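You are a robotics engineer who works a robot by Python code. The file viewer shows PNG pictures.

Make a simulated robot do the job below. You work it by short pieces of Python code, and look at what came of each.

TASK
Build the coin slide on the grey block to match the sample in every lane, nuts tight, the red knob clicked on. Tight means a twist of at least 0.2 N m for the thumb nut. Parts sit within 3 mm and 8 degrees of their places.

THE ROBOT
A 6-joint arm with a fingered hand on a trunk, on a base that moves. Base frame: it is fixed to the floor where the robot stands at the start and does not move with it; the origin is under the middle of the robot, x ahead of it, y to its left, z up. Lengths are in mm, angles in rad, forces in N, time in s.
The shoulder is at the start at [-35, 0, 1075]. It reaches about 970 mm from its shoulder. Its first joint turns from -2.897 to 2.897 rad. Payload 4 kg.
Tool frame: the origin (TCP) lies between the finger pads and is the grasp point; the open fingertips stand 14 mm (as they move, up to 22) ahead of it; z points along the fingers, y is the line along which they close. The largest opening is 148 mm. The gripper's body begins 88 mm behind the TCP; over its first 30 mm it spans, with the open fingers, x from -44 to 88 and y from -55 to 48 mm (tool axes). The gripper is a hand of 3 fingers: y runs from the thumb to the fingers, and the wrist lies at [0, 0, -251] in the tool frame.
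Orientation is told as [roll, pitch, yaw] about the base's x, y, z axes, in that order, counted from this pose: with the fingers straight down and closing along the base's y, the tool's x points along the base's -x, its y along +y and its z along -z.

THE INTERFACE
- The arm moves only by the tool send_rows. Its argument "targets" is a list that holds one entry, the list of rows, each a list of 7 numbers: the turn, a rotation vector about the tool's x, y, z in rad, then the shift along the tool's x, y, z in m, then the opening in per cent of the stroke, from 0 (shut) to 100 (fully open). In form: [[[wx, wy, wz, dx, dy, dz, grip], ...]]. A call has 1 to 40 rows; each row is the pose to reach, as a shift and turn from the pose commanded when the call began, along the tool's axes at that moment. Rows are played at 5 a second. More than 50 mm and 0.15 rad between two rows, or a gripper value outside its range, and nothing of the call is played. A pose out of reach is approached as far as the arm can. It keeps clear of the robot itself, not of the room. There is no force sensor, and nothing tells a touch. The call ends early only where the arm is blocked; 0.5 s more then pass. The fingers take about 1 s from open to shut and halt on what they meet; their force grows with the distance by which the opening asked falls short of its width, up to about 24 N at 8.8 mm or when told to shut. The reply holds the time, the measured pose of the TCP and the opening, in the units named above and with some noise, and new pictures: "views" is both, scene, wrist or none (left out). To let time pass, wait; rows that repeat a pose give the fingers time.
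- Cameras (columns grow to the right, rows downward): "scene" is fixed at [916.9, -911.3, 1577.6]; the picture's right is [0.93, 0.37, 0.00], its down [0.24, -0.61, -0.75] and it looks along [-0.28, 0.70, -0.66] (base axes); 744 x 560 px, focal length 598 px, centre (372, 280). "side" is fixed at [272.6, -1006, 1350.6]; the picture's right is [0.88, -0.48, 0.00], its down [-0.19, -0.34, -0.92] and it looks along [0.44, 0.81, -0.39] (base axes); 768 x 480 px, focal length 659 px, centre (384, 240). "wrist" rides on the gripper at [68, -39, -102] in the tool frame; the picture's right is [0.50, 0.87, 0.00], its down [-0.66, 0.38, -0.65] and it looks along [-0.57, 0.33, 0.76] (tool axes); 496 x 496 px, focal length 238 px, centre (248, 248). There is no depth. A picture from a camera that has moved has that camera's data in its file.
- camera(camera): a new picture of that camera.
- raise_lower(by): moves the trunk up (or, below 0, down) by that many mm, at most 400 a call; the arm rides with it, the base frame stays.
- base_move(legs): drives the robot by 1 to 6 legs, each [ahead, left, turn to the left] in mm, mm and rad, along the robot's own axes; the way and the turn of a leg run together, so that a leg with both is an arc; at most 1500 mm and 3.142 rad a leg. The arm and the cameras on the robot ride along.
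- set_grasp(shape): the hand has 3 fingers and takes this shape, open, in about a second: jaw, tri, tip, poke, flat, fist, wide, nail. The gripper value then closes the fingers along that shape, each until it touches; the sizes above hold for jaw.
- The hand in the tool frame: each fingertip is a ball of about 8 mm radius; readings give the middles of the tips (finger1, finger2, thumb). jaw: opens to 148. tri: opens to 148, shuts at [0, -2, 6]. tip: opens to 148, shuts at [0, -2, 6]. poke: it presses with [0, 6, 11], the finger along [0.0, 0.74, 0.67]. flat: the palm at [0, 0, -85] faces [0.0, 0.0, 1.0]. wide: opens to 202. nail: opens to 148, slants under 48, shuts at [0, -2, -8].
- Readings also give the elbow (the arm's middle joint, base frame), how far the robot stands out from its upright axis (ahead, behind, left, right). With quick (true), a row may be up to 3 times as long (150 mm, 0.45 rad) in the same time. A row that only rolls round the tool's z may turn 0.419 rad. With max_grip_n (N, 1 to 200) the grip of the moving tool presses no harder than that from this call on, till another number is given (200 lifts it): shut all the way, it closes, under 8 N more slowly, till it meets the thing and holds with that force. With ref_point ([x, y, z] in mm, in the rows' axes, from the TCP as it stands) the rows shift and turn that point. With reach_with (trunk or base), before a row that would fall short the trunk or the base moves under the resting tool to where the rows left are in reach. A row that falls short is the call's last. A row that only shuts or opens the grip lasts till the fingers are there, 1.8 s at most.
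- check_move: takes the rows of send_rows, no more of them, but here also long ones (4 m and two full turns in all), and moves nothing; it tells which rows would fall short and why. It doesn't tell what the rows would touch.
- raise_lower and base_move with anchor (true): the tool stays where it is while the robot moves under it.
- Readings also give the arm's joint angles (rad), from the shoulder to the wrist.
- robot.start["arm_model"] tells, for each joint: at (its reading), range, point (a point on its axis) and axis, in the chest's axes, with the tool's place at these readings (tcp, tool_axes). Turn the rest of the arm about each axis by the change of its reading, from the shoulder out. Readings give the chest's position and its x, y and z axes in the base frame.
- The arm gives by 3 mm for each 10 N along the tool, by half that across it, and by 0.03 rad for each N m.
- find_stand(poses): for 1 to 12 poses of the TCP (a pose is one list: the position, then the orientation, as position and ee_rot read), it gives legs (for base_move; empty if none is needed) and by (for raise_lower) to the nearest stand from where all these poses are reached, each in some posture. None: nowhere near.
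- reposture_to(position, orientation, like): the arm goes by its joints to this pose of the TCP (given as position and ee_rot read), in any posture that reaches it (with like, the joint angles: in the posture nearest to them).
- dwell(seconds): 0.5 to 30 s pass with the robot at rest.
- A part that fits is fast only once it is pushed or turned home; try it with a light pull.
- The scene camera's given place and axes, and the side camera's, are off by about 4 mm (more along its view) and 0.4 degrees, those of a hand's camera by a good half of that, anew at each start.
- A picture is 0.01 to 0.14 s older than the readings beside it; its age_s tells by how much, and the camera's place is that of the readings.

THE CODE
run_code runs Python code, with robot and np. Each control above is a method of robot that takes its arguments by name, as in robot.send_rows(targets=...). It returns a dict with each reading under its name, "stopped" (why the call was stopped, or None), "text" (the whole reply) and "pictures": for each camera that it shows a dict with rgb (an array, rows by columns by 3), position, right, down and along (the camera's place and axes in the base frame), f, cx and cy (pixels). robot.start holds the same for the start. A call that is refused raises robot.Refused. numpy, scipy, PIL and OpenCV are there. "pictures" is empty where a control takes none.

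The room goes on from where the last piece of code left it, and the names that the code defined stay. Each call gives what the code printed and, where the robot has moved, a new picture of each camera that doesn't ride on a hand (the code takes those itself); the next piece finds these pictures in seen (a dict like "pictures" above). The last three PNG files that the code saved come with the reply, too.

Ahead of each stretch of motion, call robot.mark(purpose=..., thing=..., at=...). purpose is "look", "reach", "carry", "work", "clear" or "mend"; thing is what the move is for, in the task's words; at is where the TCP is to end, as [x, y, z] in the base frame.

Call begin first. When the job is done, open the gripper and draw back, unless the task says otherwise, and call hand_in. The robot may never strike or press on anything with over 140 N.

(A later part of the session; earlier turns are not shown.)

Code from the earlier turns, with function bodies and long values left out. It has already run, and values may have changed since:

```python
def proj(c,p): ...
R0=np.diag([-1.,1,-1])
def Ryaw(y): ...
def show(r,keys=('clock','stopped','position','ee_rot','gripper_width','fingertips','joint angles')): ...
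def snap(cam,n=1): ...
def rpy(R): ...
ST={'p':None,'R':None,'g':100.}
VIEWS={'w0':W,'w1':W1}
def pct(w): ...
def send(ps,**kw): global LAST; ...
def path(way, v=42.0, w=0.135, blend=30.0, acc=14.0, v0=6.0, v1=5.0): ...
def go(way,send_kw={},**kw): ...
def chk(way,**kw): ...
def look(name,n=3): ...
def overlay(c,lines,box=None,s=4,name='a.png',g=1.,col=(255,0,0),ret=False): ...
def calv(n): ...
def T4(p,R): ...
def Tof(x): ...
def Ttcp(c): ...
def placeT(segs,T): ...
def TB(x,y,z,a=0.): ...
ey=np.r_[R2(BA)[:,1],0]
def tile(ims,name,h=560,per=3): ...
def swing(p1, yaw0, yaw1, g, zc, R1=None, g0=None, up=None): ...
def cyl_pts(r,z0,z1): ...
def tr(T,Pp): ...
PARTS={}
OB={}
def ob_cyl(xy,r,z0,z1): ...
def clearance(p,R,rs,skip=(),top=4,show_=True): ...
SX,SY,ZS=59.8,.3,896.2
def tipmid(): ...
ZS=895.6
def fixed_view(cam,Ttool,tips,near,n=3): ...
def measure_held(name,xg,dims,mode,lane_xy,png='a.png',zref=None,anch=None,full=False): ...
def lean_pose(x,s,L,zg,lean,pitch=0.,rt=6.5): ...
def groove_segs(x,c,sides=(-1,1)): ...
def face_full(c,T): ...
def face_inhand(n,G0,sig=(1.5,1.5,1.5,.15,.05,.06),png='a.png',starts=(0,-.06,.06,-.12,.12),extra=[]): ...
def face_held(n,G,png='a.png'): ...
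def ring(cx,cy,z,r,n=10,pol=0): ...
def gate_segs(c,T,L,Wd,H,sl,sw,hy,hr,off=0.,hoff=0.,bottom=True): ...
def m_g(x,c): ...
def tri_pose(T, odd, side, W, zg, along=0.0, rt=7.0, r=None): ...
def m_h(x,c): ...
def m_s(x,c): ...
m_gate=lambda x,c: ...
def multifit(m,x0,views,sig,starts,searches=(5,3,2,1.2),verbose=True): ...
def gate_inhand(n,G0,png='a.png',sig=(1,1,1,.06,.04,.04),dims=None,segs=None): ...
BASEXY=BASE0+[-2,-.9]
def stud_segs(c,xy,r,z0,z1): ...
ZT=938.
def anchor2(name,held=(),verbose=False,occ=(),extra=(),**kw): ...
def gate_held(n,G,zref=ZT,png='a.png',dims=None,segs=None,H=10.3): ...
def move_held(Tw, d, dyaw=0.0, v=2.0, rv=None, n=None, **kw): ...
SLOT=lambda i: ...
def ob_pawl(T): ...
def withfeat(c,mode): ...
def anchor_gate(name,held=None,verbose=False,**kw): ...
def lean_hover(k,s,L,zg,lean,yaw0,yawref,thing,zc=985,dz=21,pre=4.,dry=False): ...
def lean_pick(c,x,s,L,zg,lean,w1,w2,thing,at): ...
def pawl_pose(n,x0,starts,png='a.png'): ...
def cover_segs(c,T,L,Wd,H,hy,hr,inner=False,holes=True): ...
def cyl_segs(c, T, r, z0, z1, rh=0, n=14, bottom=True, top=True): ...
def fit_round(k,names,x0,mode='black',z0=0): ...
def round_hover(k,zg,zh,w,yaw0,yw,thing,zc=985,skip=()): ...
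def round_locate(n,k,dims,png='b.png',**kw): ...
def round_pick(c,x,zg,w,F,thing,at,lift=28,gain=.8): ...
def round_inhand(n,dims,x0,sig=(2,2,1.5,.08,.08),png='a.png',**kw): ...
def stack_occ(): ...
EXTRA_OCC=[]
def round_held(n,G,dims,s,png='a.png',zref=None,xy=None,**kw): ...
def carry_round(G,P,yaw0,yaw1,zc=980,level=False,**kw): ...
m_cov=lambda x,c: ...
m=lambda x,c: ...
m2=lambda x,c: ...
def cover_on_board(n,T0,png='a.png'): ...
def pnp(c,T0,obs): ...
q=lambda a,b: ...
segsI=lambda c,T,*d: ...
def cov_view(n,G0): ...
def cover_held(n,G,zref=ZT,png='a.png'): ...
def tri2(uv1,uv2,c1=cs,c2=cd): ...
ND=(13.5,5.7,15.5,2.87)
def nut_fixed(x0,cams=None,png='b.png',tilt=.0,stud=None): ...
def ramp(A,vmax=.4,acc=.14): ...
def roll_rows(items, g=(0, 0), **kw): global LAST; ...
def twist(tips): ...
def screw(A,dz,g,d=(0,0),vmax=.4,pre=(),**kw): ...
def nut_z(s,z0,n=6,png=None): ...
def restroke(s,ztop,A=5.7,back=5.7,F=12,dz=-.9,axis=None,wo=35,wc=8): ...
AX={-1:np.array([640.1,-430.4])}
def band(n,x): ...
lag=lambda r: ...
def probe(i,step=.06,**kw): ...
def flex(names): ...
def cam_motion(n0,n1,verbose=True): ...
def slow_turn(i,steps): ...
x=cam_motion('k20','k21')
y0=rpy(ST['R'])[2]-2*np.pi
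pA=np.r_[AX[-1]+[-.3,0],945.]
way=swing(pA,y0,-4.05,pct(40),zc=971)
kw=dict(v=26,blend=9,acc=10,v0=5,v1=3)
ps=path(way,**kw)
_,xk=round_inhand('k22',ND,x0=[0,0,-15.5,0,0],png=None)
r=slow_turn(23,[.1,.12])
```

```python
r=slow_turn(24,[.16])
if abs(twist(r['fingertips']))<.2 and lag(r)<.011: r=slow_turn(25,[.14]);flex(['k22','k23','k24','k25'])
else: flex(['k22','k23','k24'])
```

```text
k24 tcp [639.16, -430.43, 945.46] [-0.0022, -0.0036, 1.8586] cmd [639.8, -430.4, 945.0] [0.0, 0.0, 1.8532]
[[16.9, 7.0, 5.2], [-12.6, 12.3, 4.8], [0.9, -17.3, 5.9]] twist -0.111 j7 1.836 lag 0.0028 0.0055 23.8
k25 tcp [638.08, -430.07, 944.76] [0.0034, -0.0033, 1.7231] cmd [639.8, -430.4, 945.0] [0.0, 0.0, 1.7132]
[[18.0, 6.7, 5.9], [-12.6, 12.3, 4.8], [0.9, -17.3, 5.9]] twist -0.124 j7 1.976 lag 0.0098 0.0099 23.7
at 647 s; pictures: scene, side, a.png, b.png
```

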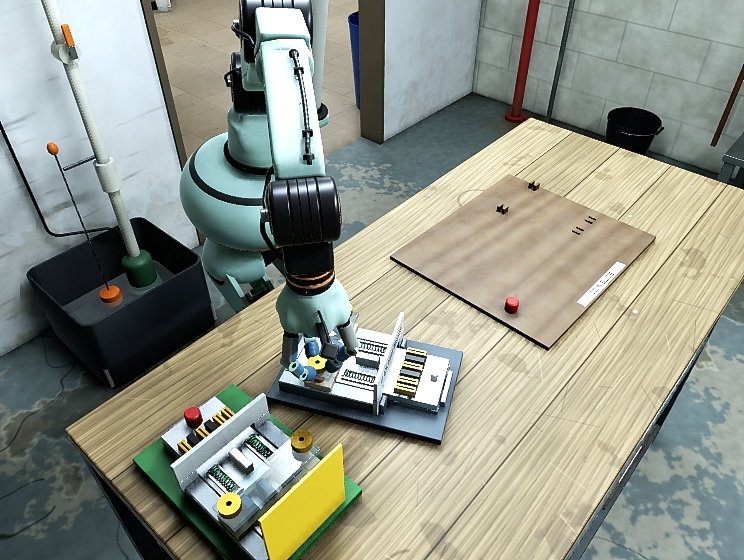

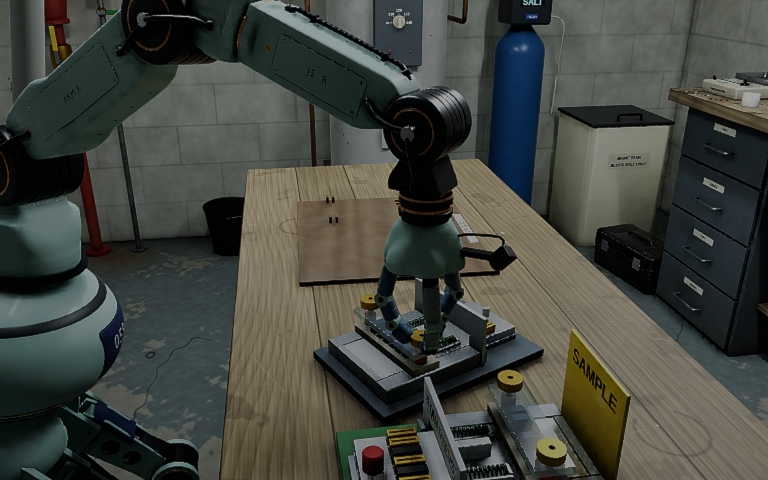

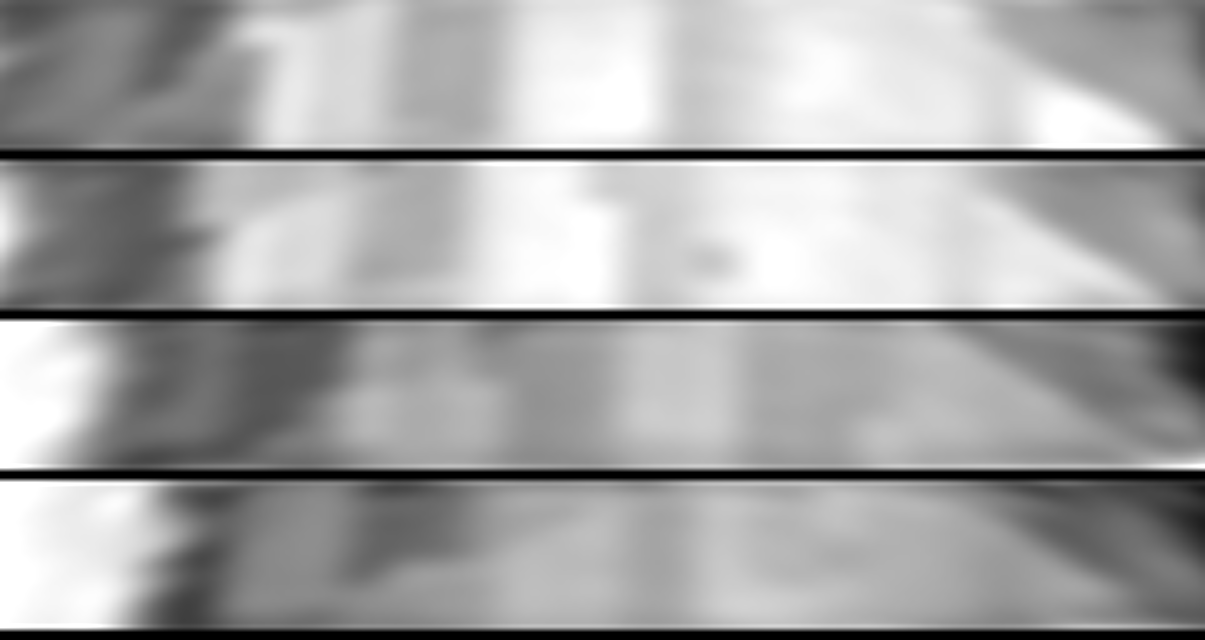

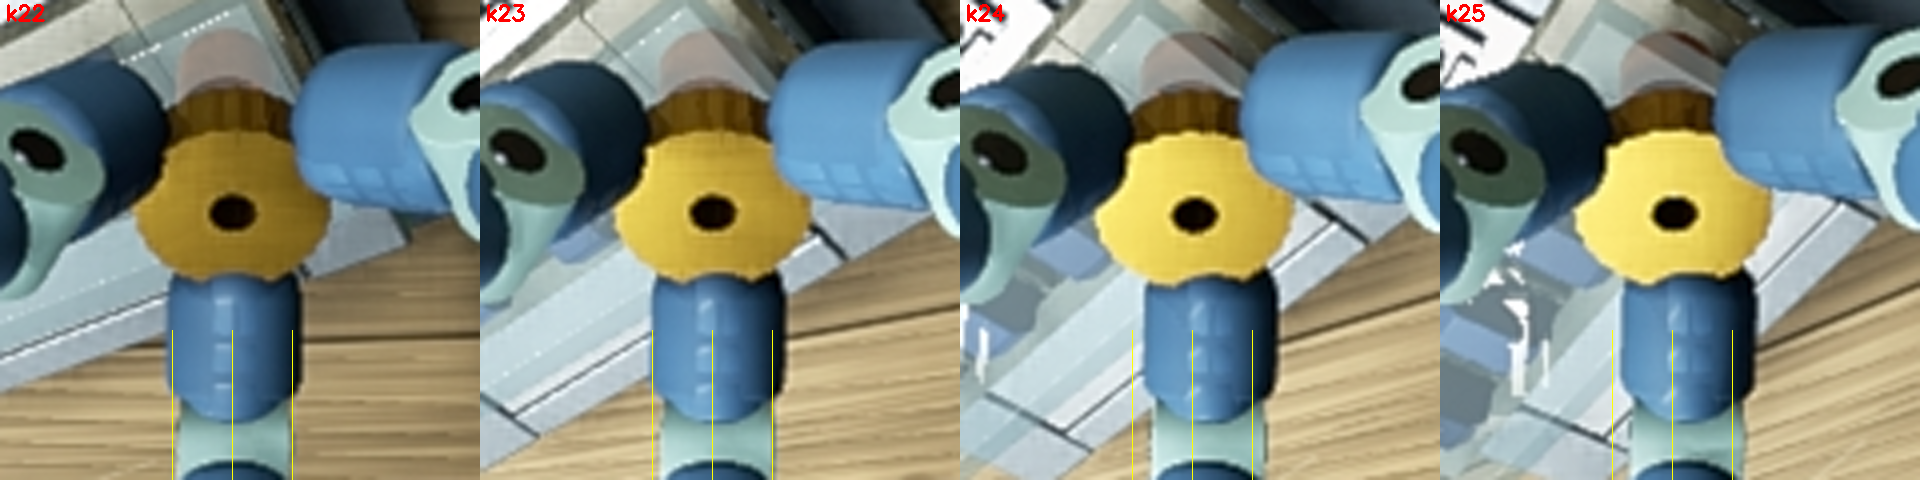

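```python
robot.mark(purpose='clear',thing='thumb nut',at=ST['p'].round(1).tolist())
r=roll_rows([(0,[0,0,0],pct(39))],(0,0));show(r);print('lag',lag(r))
look('k26',4);x=cam_motion('k25','k26');print('twist N m',-x[5]/.03)
# the knob and its post, from the fixed cameras and the sample
cs3=calv(snap('scene',6));cd3=calv(snap('side',6));PK=TB(SX+96.5,SY,ZS)[:3,3];print(PK,np.linalg.norm(PK[:2]-BASEXY))
ims=[]
for k in (cs3,cd3):
    u,v=proj(k,PK+[0,0,8]);ims.append(overlay(k,[[P,Q] for P,Q,q in cyl_segs(k,T4(PK,np.eye(3)),5,0,14.3) if q is not None],box=(u-25,v-25,u+25,v+25),s=12,ret=True,g=.9))
    Pk=np.r_[PARTS['knob'][:2],870.2];u,v=proj(k,Pk+[0,0,10]);ims.append(overlay(k,[[P,Q] for P,Q,q in cyl_segs(k,T4(Pk,np.eye(3)),10.15,0,19.3) if q is not None],box=(u-25,v-25,u+25,v+25),s=12,ret=True,g=.9))
    u,v=(192,417) if k is cs3 else (373,458);ims.append(overlay(k,[],box=(u-25,v-28,u+25,v+22),s=12,ret=True,g=.9))
tile(ims,'a.png',h=600,per=3)
```

```text
{'clock': 648.0, 'stopped': None, 'position': [640.5, -431.4, 946.0], 'ee_rot': [0.004, -0.002, 1.716], 'gripper_width': 38.4, 'fingertips': [[23.5, 13.7, 6.2], [-23.2, 13.7, 5.8], [-0.2, -28.1, 6.0]], 'joint angles': [0.688, 0.738, 0.0, 1.073, 0.11, 1.204, 1.984]}
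lag 0.0028
k26 tcp [638.98, -431.53, 945.8] [0.0045, -0.0004, 1.714] cmd [639.8, -430.4, 945.0] [0.0, 0.0, 1.7132]
k25 -> k26 shift [-0.76, -0.28, 0.51] turn [-0.0064, 0.0032, -0.0073] sd [0.0012, 0.001, 0.0004] 205 0.27
twist N m 0.24363749996081174
[ 790.2 -360.5  895.6] 693.4602103280732
at 648 s; pictures: scene, side, a.png
```

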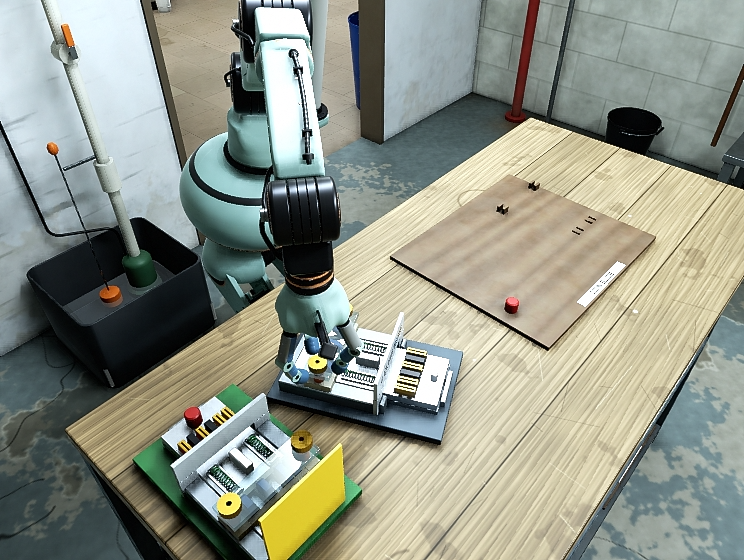

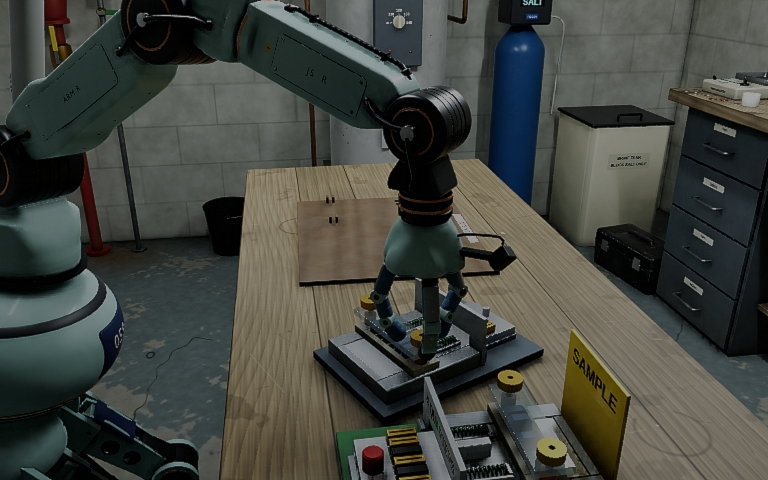

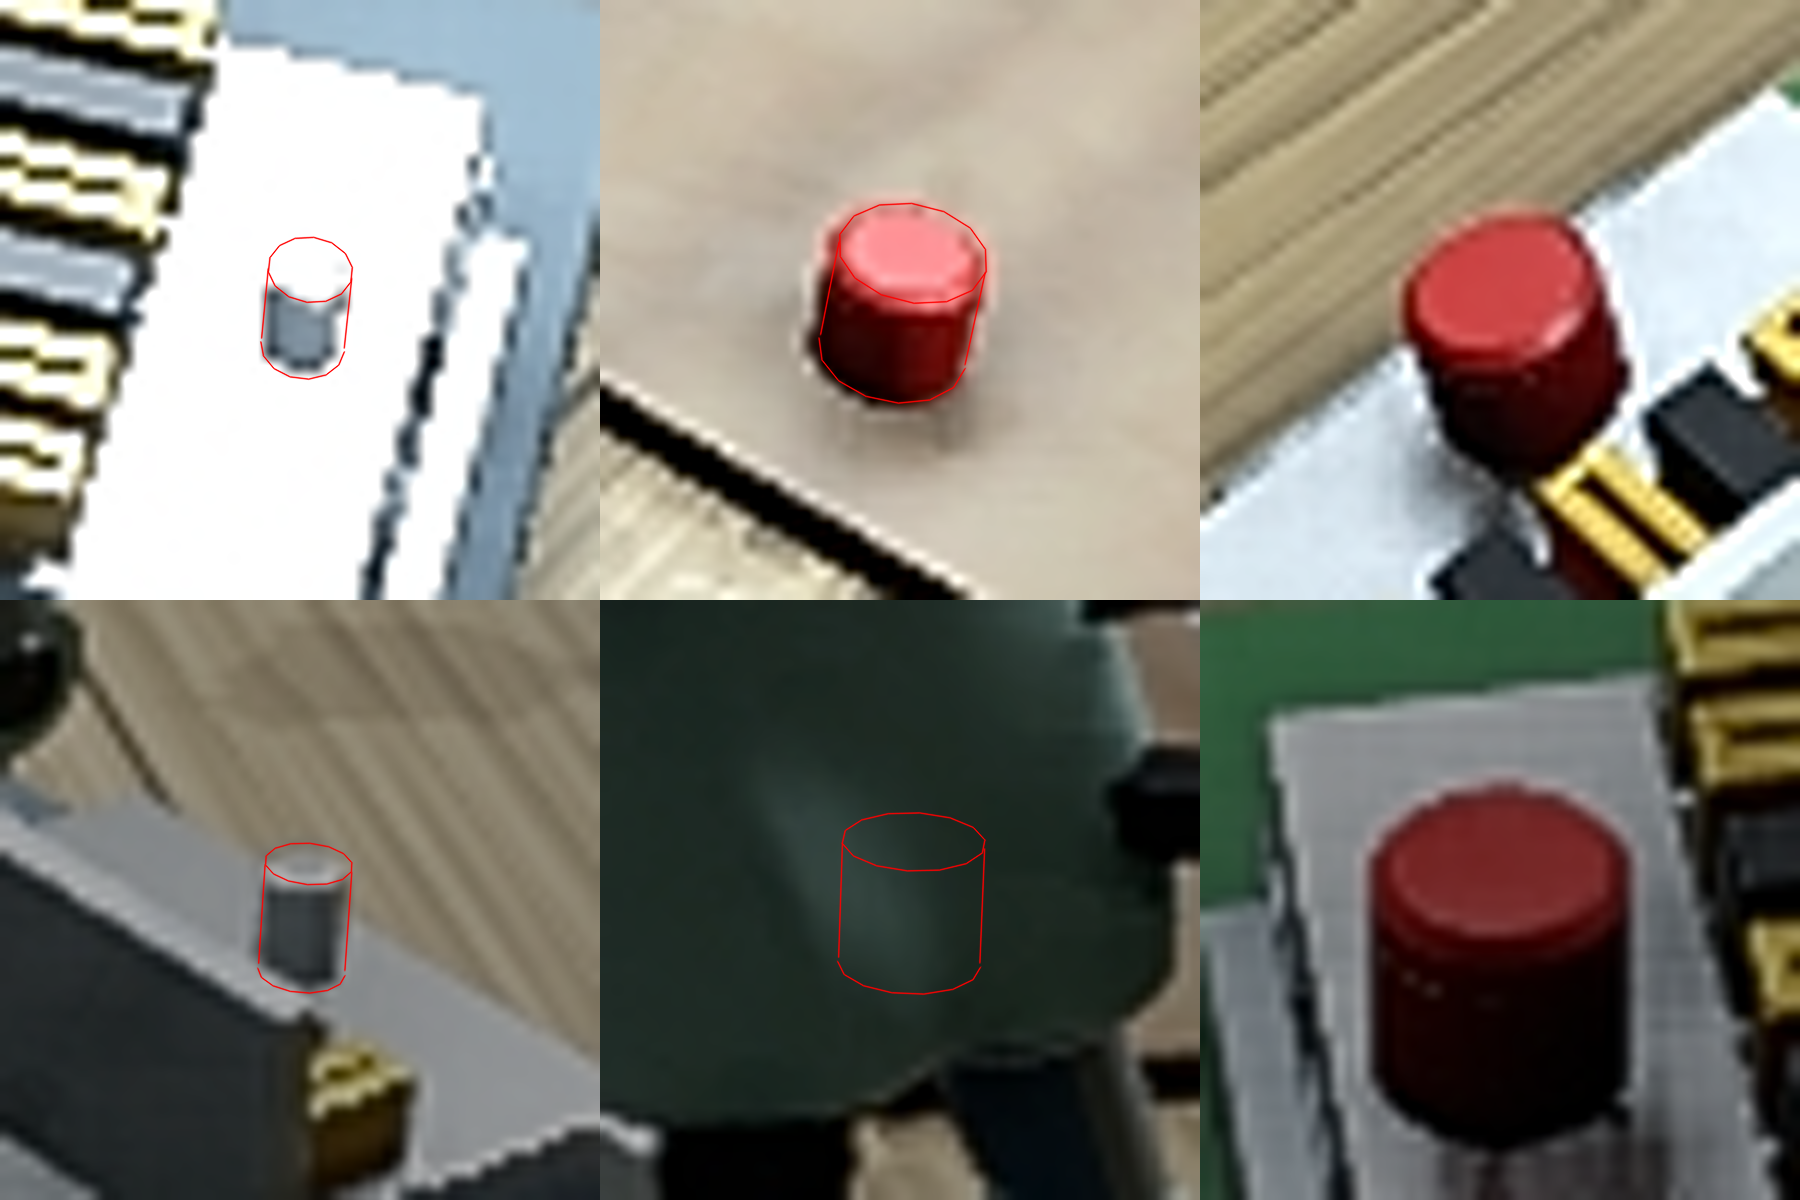

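```python
KD=(10.15,0.,19.3,0)
y0=rpy(ST['R'])[2]-2*np.pi;YK=-3.3
round_hover('knob',888.5,918,34,y0,YK,'red knob',zc=982,skip=('knob','cover'))
look('kn1');xK=round_locate('kn1','knob',KD);print(xK)
```

```text
17 [(5.5, 'nut-1', 'f2'), (10.8, 'nut-1', 'f2'), (18.1, 'nut-1', 'f1')]
{'clock': 651.7, 'stopped': None, 'position': [861.8, -145.7, 918.3], 'ee_rot': [-0.004, -0.001, 2.982], 'gripper_width': 35.5, 'fingertips': [[21.5, 13.2, 6.1], [-22.5, 13.0, 5.7], [0.3, -25.8, 5.8]], 'joint angles': [0.099, 0.717, 0.0, 1.127, 0.023, 1.131, 1.328]}
kn1 tcp [860.59, -145.1, 918.28] [-0.0037, -0.0004, 2.9837] cmd [861.06, -145.72, 918.0] [0.0, 0.0, 2.9832]
fit [860.648, -146.742, 870.312] sd [0.414, 0.23, 0.574] 68 28 0.6
b.png box 203 157 303 252 scale 6
[ 860.6 -146.7  870.3]
at 652 s; pictures: scene, side, b.png
```

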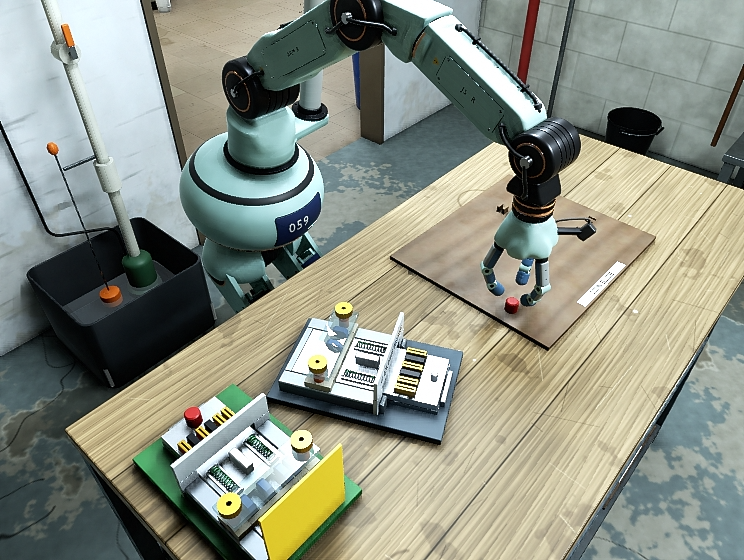

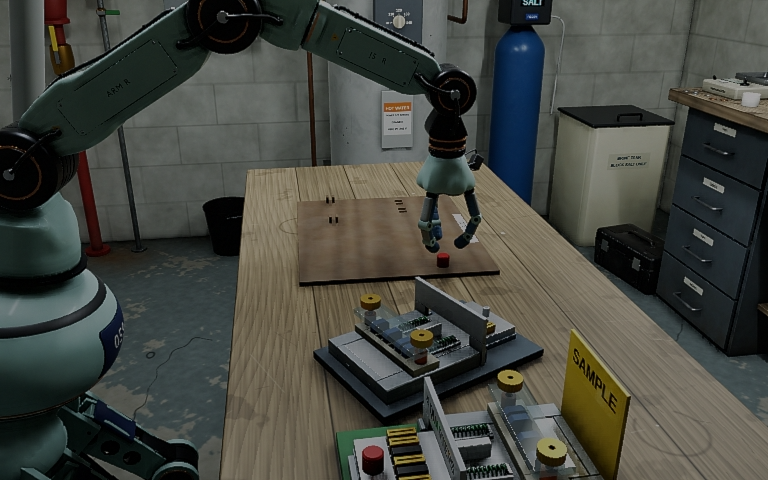

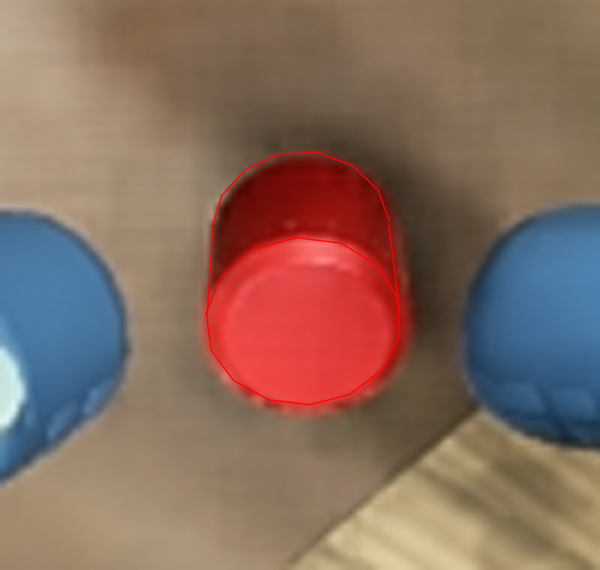

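```python
def redfeat(c):
    d=dict(c);f=(c['rgbf'] if 'rgbf' in c else c['rgb']).astype(np.float32);ch=(f[...,0]-f[...,1])/(f[...,0]+f[...,1]+12)
    d['feat']=np.dstack([ch*200,np.sqrt(f[...,1])*16]).astype(np.float32);return d
def knob_segs(c,T,r,h,n=16):
    o=np.linalg.inv(T)[:3]@np.r_[c['position'],1];d=np.hypot(o[0],o[1]);a0=np.arctan2(o[1],o[0]);b=np.arccos(min(r/d,1.));k=1/np.sqrt(np.cos(np.pi/n));S_=[]
    P=lambda a,z,q=r:(q*np.cos(a),q*np.sin(a),z)
    for s in (-1,1): S_.append((P(a0+s*b,.8),P(a0+s*b,h-2),0))
    B=np.linspace(a0-b,a0+b,n//2+1);A=np.linspace(a0+b,a0+2*np.pi-b,n//2+1)
    for i in range(n//2): S_.append((P(B[i],0,r*k),P(B[i+1],0,r*k),0));S_.append((P(A[i],h-1.1,r*k),P(A[i+1],h-1.1,r*k),0))
    return placeT(S_,T)
cams=[redfeat(calv('kn1')),redfeat(calv(snap('scene',6))),redfeat(calv(snap('side',6)))]
def m(x,c):
    off=np.zeros(3) if c is cams[0] else np.r_[x[4:6],0]
    return knob_segs(c,T4(np.r_[x[:2],870.2]+off,np.eye(3)),x[2],x[3])
x=multifit(m,np.r_[xK[:2],10.8,19.5,0,0],cams,[2,2,1,1.5,2,2],[np.zeros(6)],searches=(3,2,1.2))
ims=[]
for k in cams:
    u,v=proj(k,np.r_[x[:2],880]);w=40 if k is cams[0] else 16;ims.append(overlay(k,[[P,Q] for P,Q,q in m(x,k)],box=(u-w,v-w,u+w,v+w),s=300/w,ret=True,col=(0,255,0)))
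tile(ims,'a.png',h=600,per=3);KR,KH=x[2:4];xK=np.r_[x[:2],870.2]
# the sample's knob
ms=lambda x,c:knob_segs(c,T4(x[:3],np.eye(3)),KR,KH)
ps_,e=tri2((167+(1500-1200)/12,389+283/12),(348+(1500-1200)/12,430+(865-600)/12),cams[1],cams[2]);print('sample knob top',ps_,e)
xs=multifit(ms,ps_-[0,0,KH],cams[1:],[3,3,3],[np.zeros(3)],searches=(3,2,1.2));print('sample knob foot',xs,'top',xs[2]+KH)
```

```text
fit [859.777, -147.491, 10.493, 20.105, 0.65, 0.877] sd [0.319, 0.201, 0.188, 0.685, 0.605, 0.834] 91 86 0.17
sample knob top [ 508.9 -550.8  915.9] 0.03725508135113387
fit [508.834, -551.013, 896.09] sd [0.286, 0.417, 0.54] 58 52 0.14
sample knob foot [ 508.8 -551.   896.1] top 916.1954882972652
at 652 s; pictures: a.png
```

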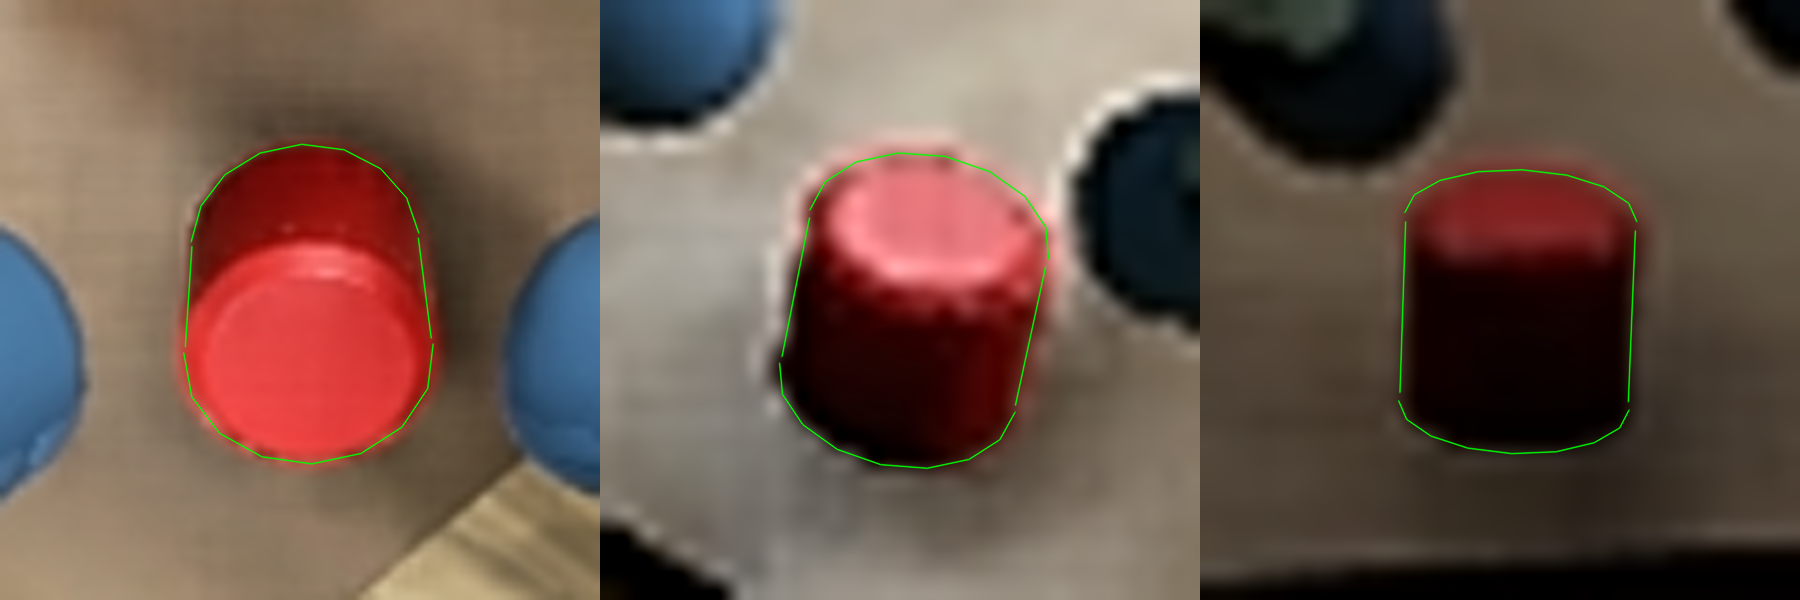

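```python
KD=(KR,0.,KH,0)
round_pick(VIEWS['kn1'],xK,888.7,4,10,'red knob',PK+[0,0,19])
def knob_inhand(n,x0,png='a.png',sig=(2,2,1.5,.06,.06)):
    c=calv(n);c['tips']=c['tips'][[0,2]];c=redfeat(c);Tt=Ttcp(VIEWS[n])@T4([0,0,0],R0);Pv=T4([0,0,13.],np.eye(3))
    mk=lambda x:T4(x[:3],np.eye(3))@Pv@Tof(np.r_[0,0,0,x[3:5],0])@np.linalg.inv(Pv)
    def m(x,c):
        T=Tt@mk(x);return knob_segs(c,T,KR,KH)+placeT(ring(0,0,KH,RTOP,12),T)
    x=multifit(m,x0,[c],sig,[np.zeros(5),[1,0,0,0,0],[-1,0,0,0,0],[0,1,0,0,0],[0,-1,0,0,0]],searches=(3,2,1.2))
    if png: u,v=proj(c,(Tt@mk(x)@Pv)[:3,3]);overlay(c,[[P,Q] for P,Q,p in m(x,c)],box=(u-50,v-45,u+50,v+50),s=7,name=png,g=.8,col=(0,255,0))
    print('tips',tr(np.linalg.inv(T4([0,0,0],R0)@mk(x)),VIEWS[n]['tips']).round(1).tolist())
    return T4([0,0,0],R0)@mk(x),x
RTOP=9.1
look('kn2');GK,xg=knob_inhand('kn2',[0,0,-18.,0,0]);print(xg)
```

```text
{'position': [858.5, -147.4, 889.0], 'fingertips': [[21.5, 13.2, 6.1], [-22.5, 13.0, 5.7], [0.3, -25.8, 5.8]]}
{'gripper_width': 17.6, 'fingertips': [[14.9, 8.3, 4.9], [-13.5, 7.6, 5.9], [0.2, -14.9, 5.6]]}
{'clock': 656.4, 'stopped': None, 'position': [859.8, -148.5, 916.8], 'ee_rot': [-0.004, -0.001, 2.982], 'gripper_width': 17.7, 'fingertips': [[14.9, 8.3, 4.9], [-13.5, 7.6, 5.9], [0.2, -14.9, 5.6]], 'joint angles': [0.103, 0.716, 0.0, 1.133, 0.024, 1.126, 1.325]}
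kn2 tcp [859.46, -147.1, 915.53] [-0.0053, 0.0009, 2.9841] cmd [860.41, -147.63, 916.42] [0.0, 0.0, 2.9832]
fit [-0.343, 1.053, -16.855, 0.018, -0.005] sd [0.503, 0.331, 0.76, 0.021, 0.018] 74 55 0.22
a.png box 203 189 303 284 scale 7
tips [[-14.6, 7.2, 11.9], [13.8, 6.5, 10.8], [0.1, -16.0, 11.5]]
[ -0.3   1.1 -16.9   0.   -0. ]
at 656 s; pictures: scene, side, a.png
```

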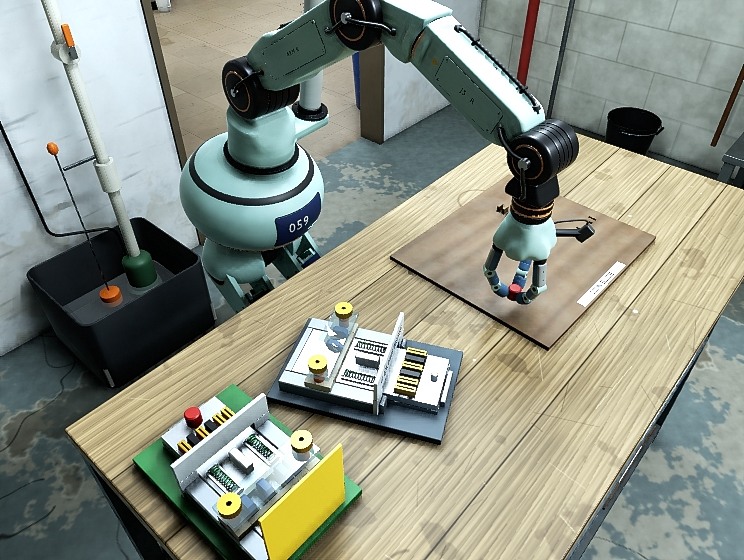

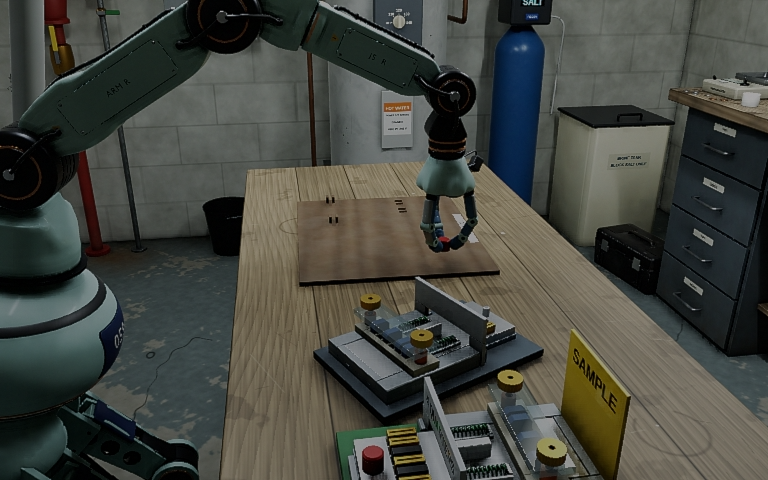

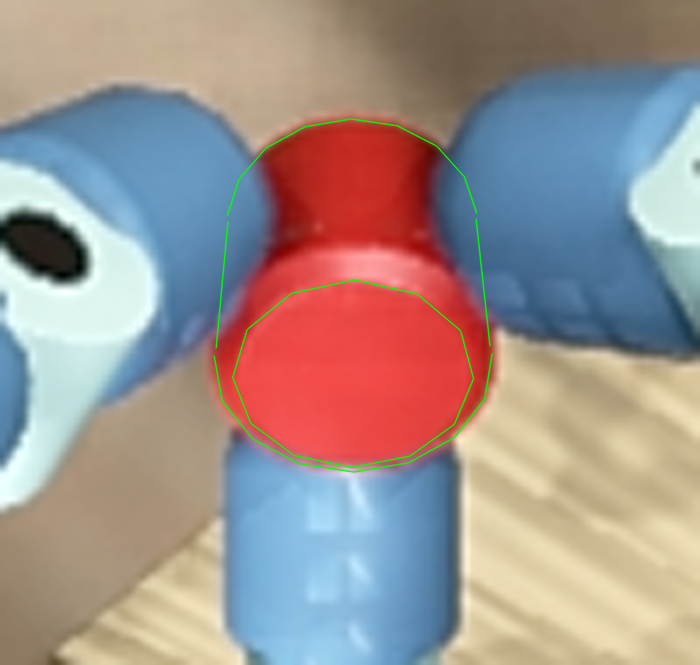

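```python
YP=-2.53;ZP=ZS+14.3
pf=PK+[0,0,17.2]
for r_ in (16,21): clearance(pf,Ryaw(YP),r_,skip=('post','knob'))
pd=np.r_[PK[:2],ZP+4.5]-Ryaw(YP)@GK[:3,3];way=swing(pd,YK,YP,ST['g'],950);chk(way+[(pd-[0,0,26],Ryaw(YP),ST['g'])],v=36,acc=10,v1=2.5)
```

```text
[(1.1, 'L2', 'f2'), (1.1, 'L5', 'th'), (2.3, 'L3', 'f2'), (2.3, 'L4', 'th')]
[(-0.9, 'L2', 'f2'), (-0.9, 'L5', 'th'), (1.4, 'L1', 'f2'), (1.4, 'L6', 'th')]
14 every row is in reach
fingertips at the last pose, as now bent (base frame): [[806.0, -358.0, 900.0], [782.0, -374.0, 900.0], [780.0, -347.0, 899.0]]
at 656 s; pictures: scene, side
```

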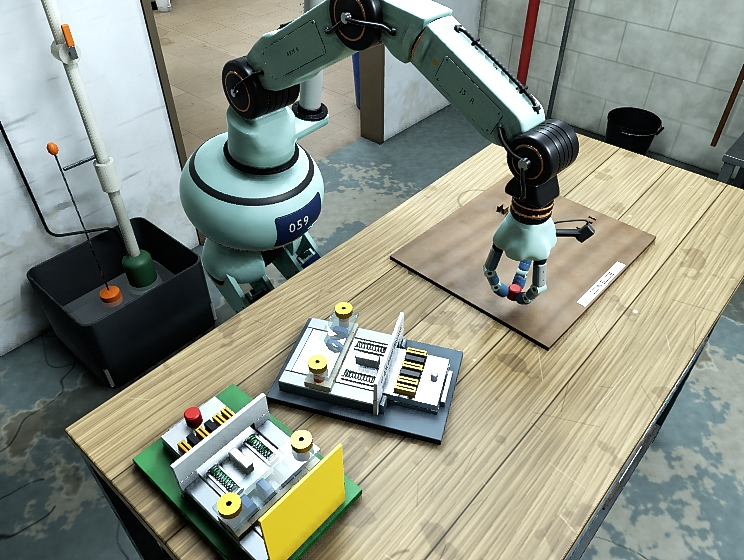

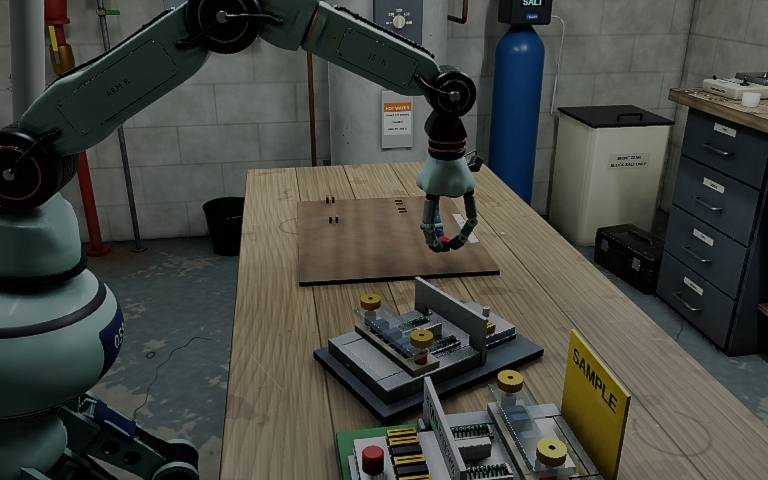

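```python
robot.mark(purpose='carry',thing='red knob',at=pf.round(1).tolist())
r=go(way,v=36,acc=10,v1=2.5,send_kw=dict(views='none'));show(r)
look('kn3');GK,xg=knob_inhand('kn3',xg,png='b.png');print(xg)
def knob_fixed(P0,png='a.png',extra=None):
    cams=[redfeat(calv(snap('scene',6))),redfeat(calv(snap('side',6)))];ims=[]
    for k in cams:
        u,v=proj(k,P0+[0,0,4]);ims.append(overlay(k,[[P,Q] for P,Q,q in knob_segs(k,T4(P0,np.eye(3)),KR,KH)+cyl_segs(k,T4(PK,np.eye(3)),5,0,14.3) if q is not None],box=(u-22,v-22,u+22,v+22),s=15,ret=True,col=(0,255,0),g=.9))
    tile(ims,png,h=660,per=2);return cams
e,Tw,a=round_held('kn3',GK,(KR,0,KH-1,0),0,png='c.png',zref=ZP,xy=(SX+96.5,SY))
print('raw',tr(np.linalg.inv(TB(SX+96.5,SY,ZP))@Ttcp(VIEWS['kn3'])@GK,[[0,0,0]]).round(2))
cams=knob_fixed(Tw[:3,3])
```

```text
{'clock': 659.3, 'stopped': None, 'position': [788.4, -359.9, 931.7], 'ee_rot': [0.0, -0.002, -2.533], 'gripper_width': 17.7, 'fingertips': [[14.9, 8.3, 4.9], [-13.5, 7.6, 5.9], [0.2, -14.9, 5.6]], 'joint angles': [0.442, 0.923, 0.0, 0.707, 0.072, 1.36, 0.22]}
kn3 tcp [787.4, -359.93, 932.81] [0.0007, -0.0013, -2.5329] cmd [789.21, -359.56, 931.25] [0.0, 0.0, -2.53]
fit [-0.599, 0.935, -16.444, 0.003, 0.002] sd [0.512, 0.406, 0.799, 0.026, 0.018] 74 53 0.29
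b.png box 203 189 303 284 scale 7
tips [[-14.3, 7.4, 11.5], [14.1, 6.7, 10.6], [0.4, -15.8, 10.9]]
[ -0.6   0.9 -16.4   0.    0. ]
fit [-1.623, -0.837, 0.462, -0.0, 0.001, 0.001] sd [0.23, 0.199, 0.229, 0.001, 0.001, 0.001] n 333 med px 0.11
offset from the stud [0.007, 0.989, 5.957, -0.002, -0.003]
raw [[-1.7  0.2  6.5]]
at 659 s; pictures: scene, side, b.png, c.png, a.png
```

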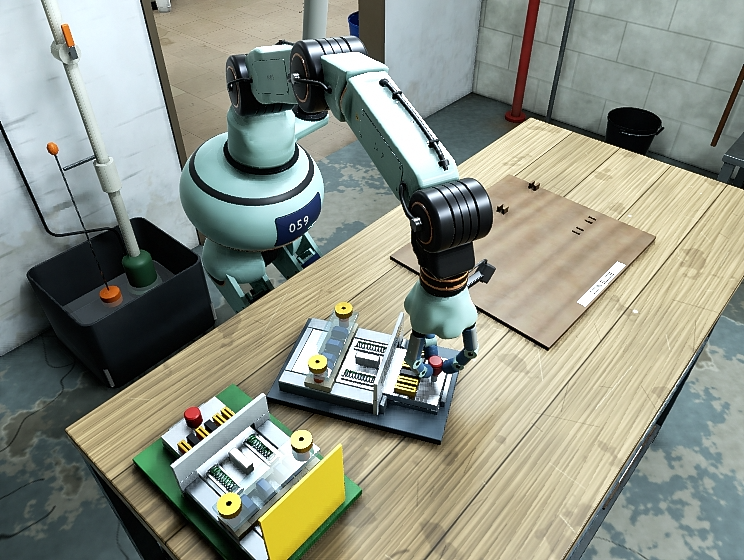

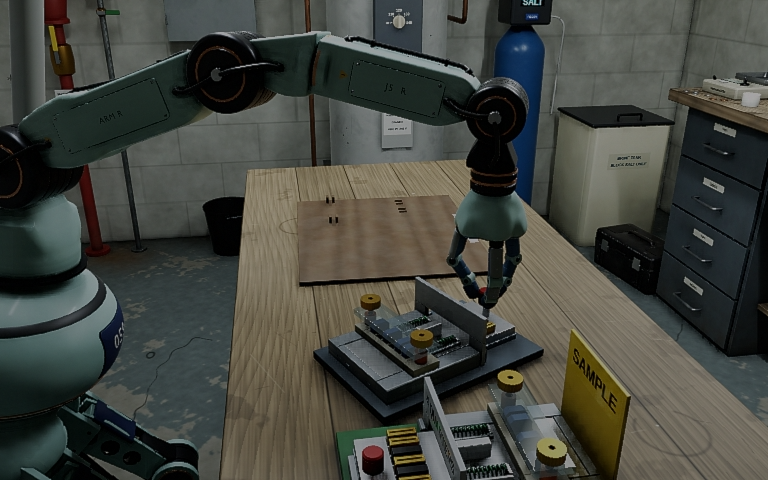

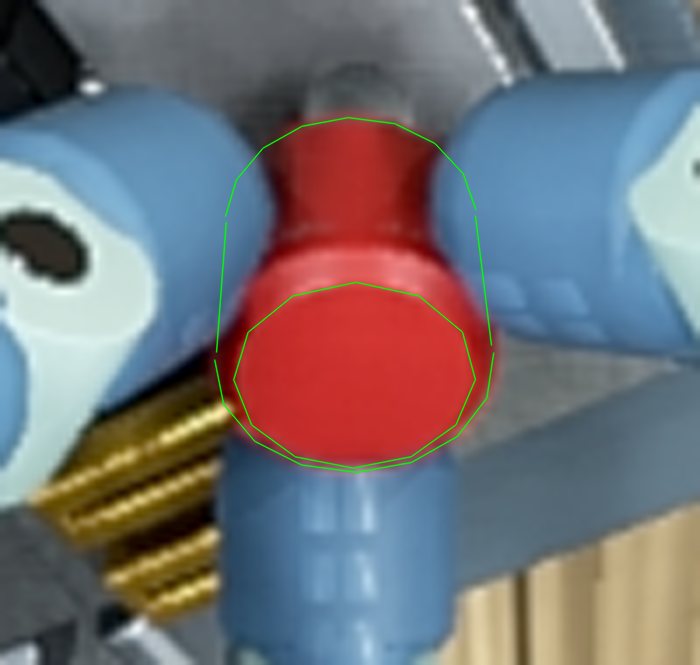

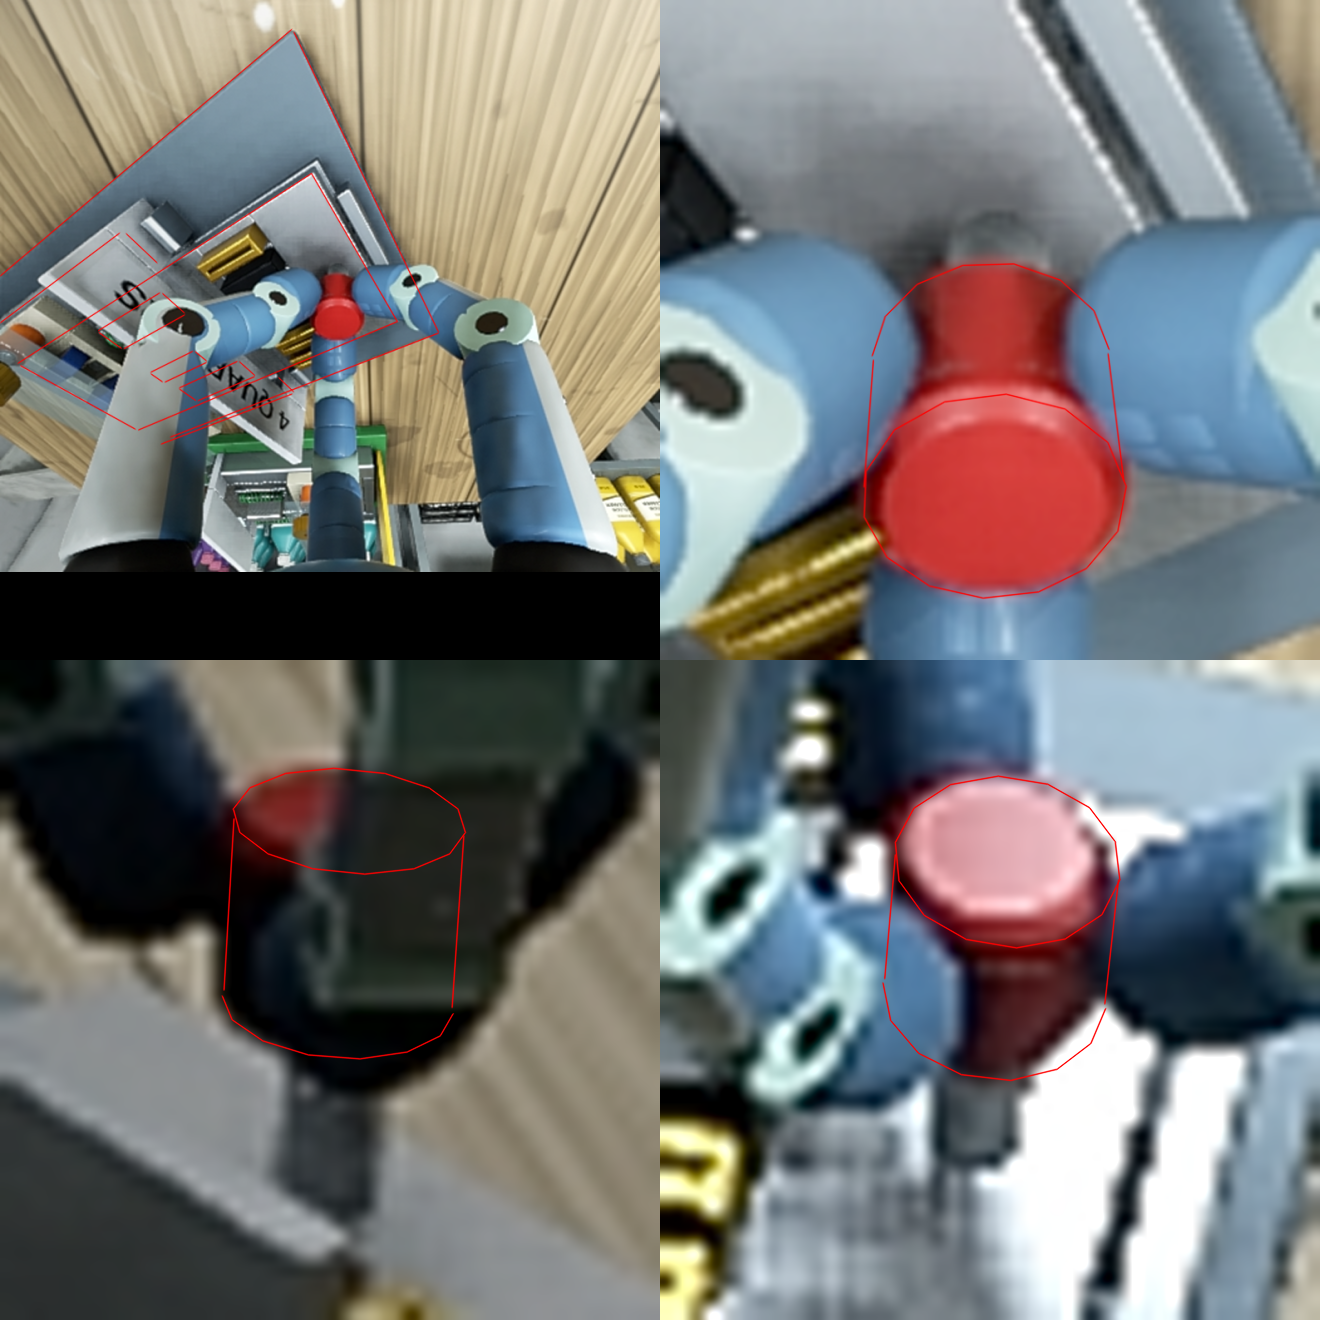

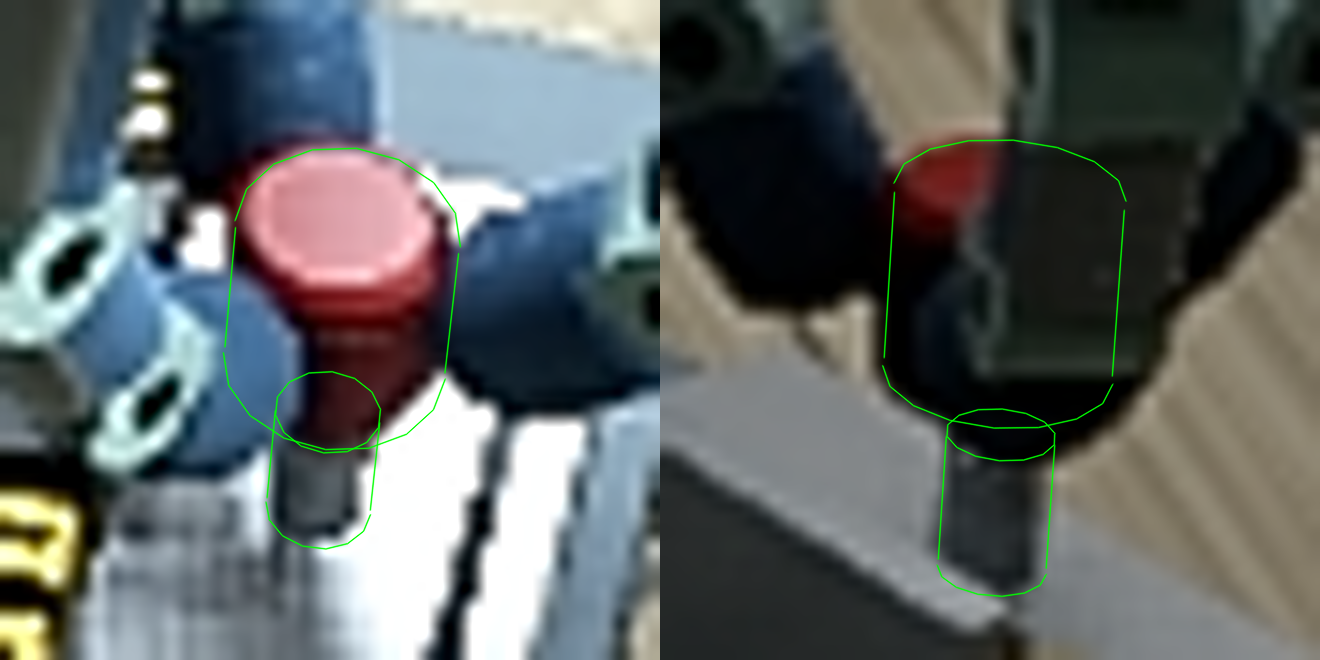

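```python
p0=ST['p'].copy();d=-1.0*ey
r=send([(p0+d*f+[0,0,z],ST['R'],ST['g']) for f,z in ((1,-2),(1,-4.5),(1,-7),(1,-9.5),(1,-12))],views='none');show(r)
look('kn4');G4,x4=knob_inhand('kn4',xg,png='b.png');print(x4)
e,Tw,a=round_held('kn4',G4,(KR,0,KH-1,0),0,png=None,zref=ZS,xy=(SX+96.5,SY))
cams=knob_fixed(Tw[:3,3])
```

```text
{'clock': 660.6, 'stopped': None, 'position': [788.6, -360.8, 919.6], 'ee_rot': [0.0, 0.0, -2.532], 'gripper_width': 17.8, 'fingertips': [[14.9, 8.3, 4.9], [-13.5, 7.6, 5.9], [-0.5, -14.5, 5.1]], 'joint angles': [0.442, 0.934, 0.0, 0.723, 0.073, 1.332, 0.216]}
kn4 tcp [788.13, -360.13, 918.41] [0.0002, -0.0015, -2.5318] cmd [789.29, -360.56, 919.25] [0.0, 0.0, -2.53]
fit [-1.274, 0.531, -15.598, -0.014, 0.021] sd [0.548, 0.394, 0.808, 0.022, 0.02] 73 48 0.32
b.png box 203 189 303 284 scale 7
tips [[-13.6, 7.8, 10.5], [14.8, 7.1, 10.1], [1.8, -15.0, 10.3]]
[ -1.3   0.5 -15.6  -0.    0. ]
fit [-0.785, 0.218, -0.924, 0.0, 0.001, 0.002] sd [0.203, 0.174, 0.19, 0.001, 0.001, 0.001] n 377 med px 0.11
offset from the stud [0.198, 0.682, 8.153, 0.021, -0.011]
at 661 s; pictures: scene, side, b.png, a.png
```

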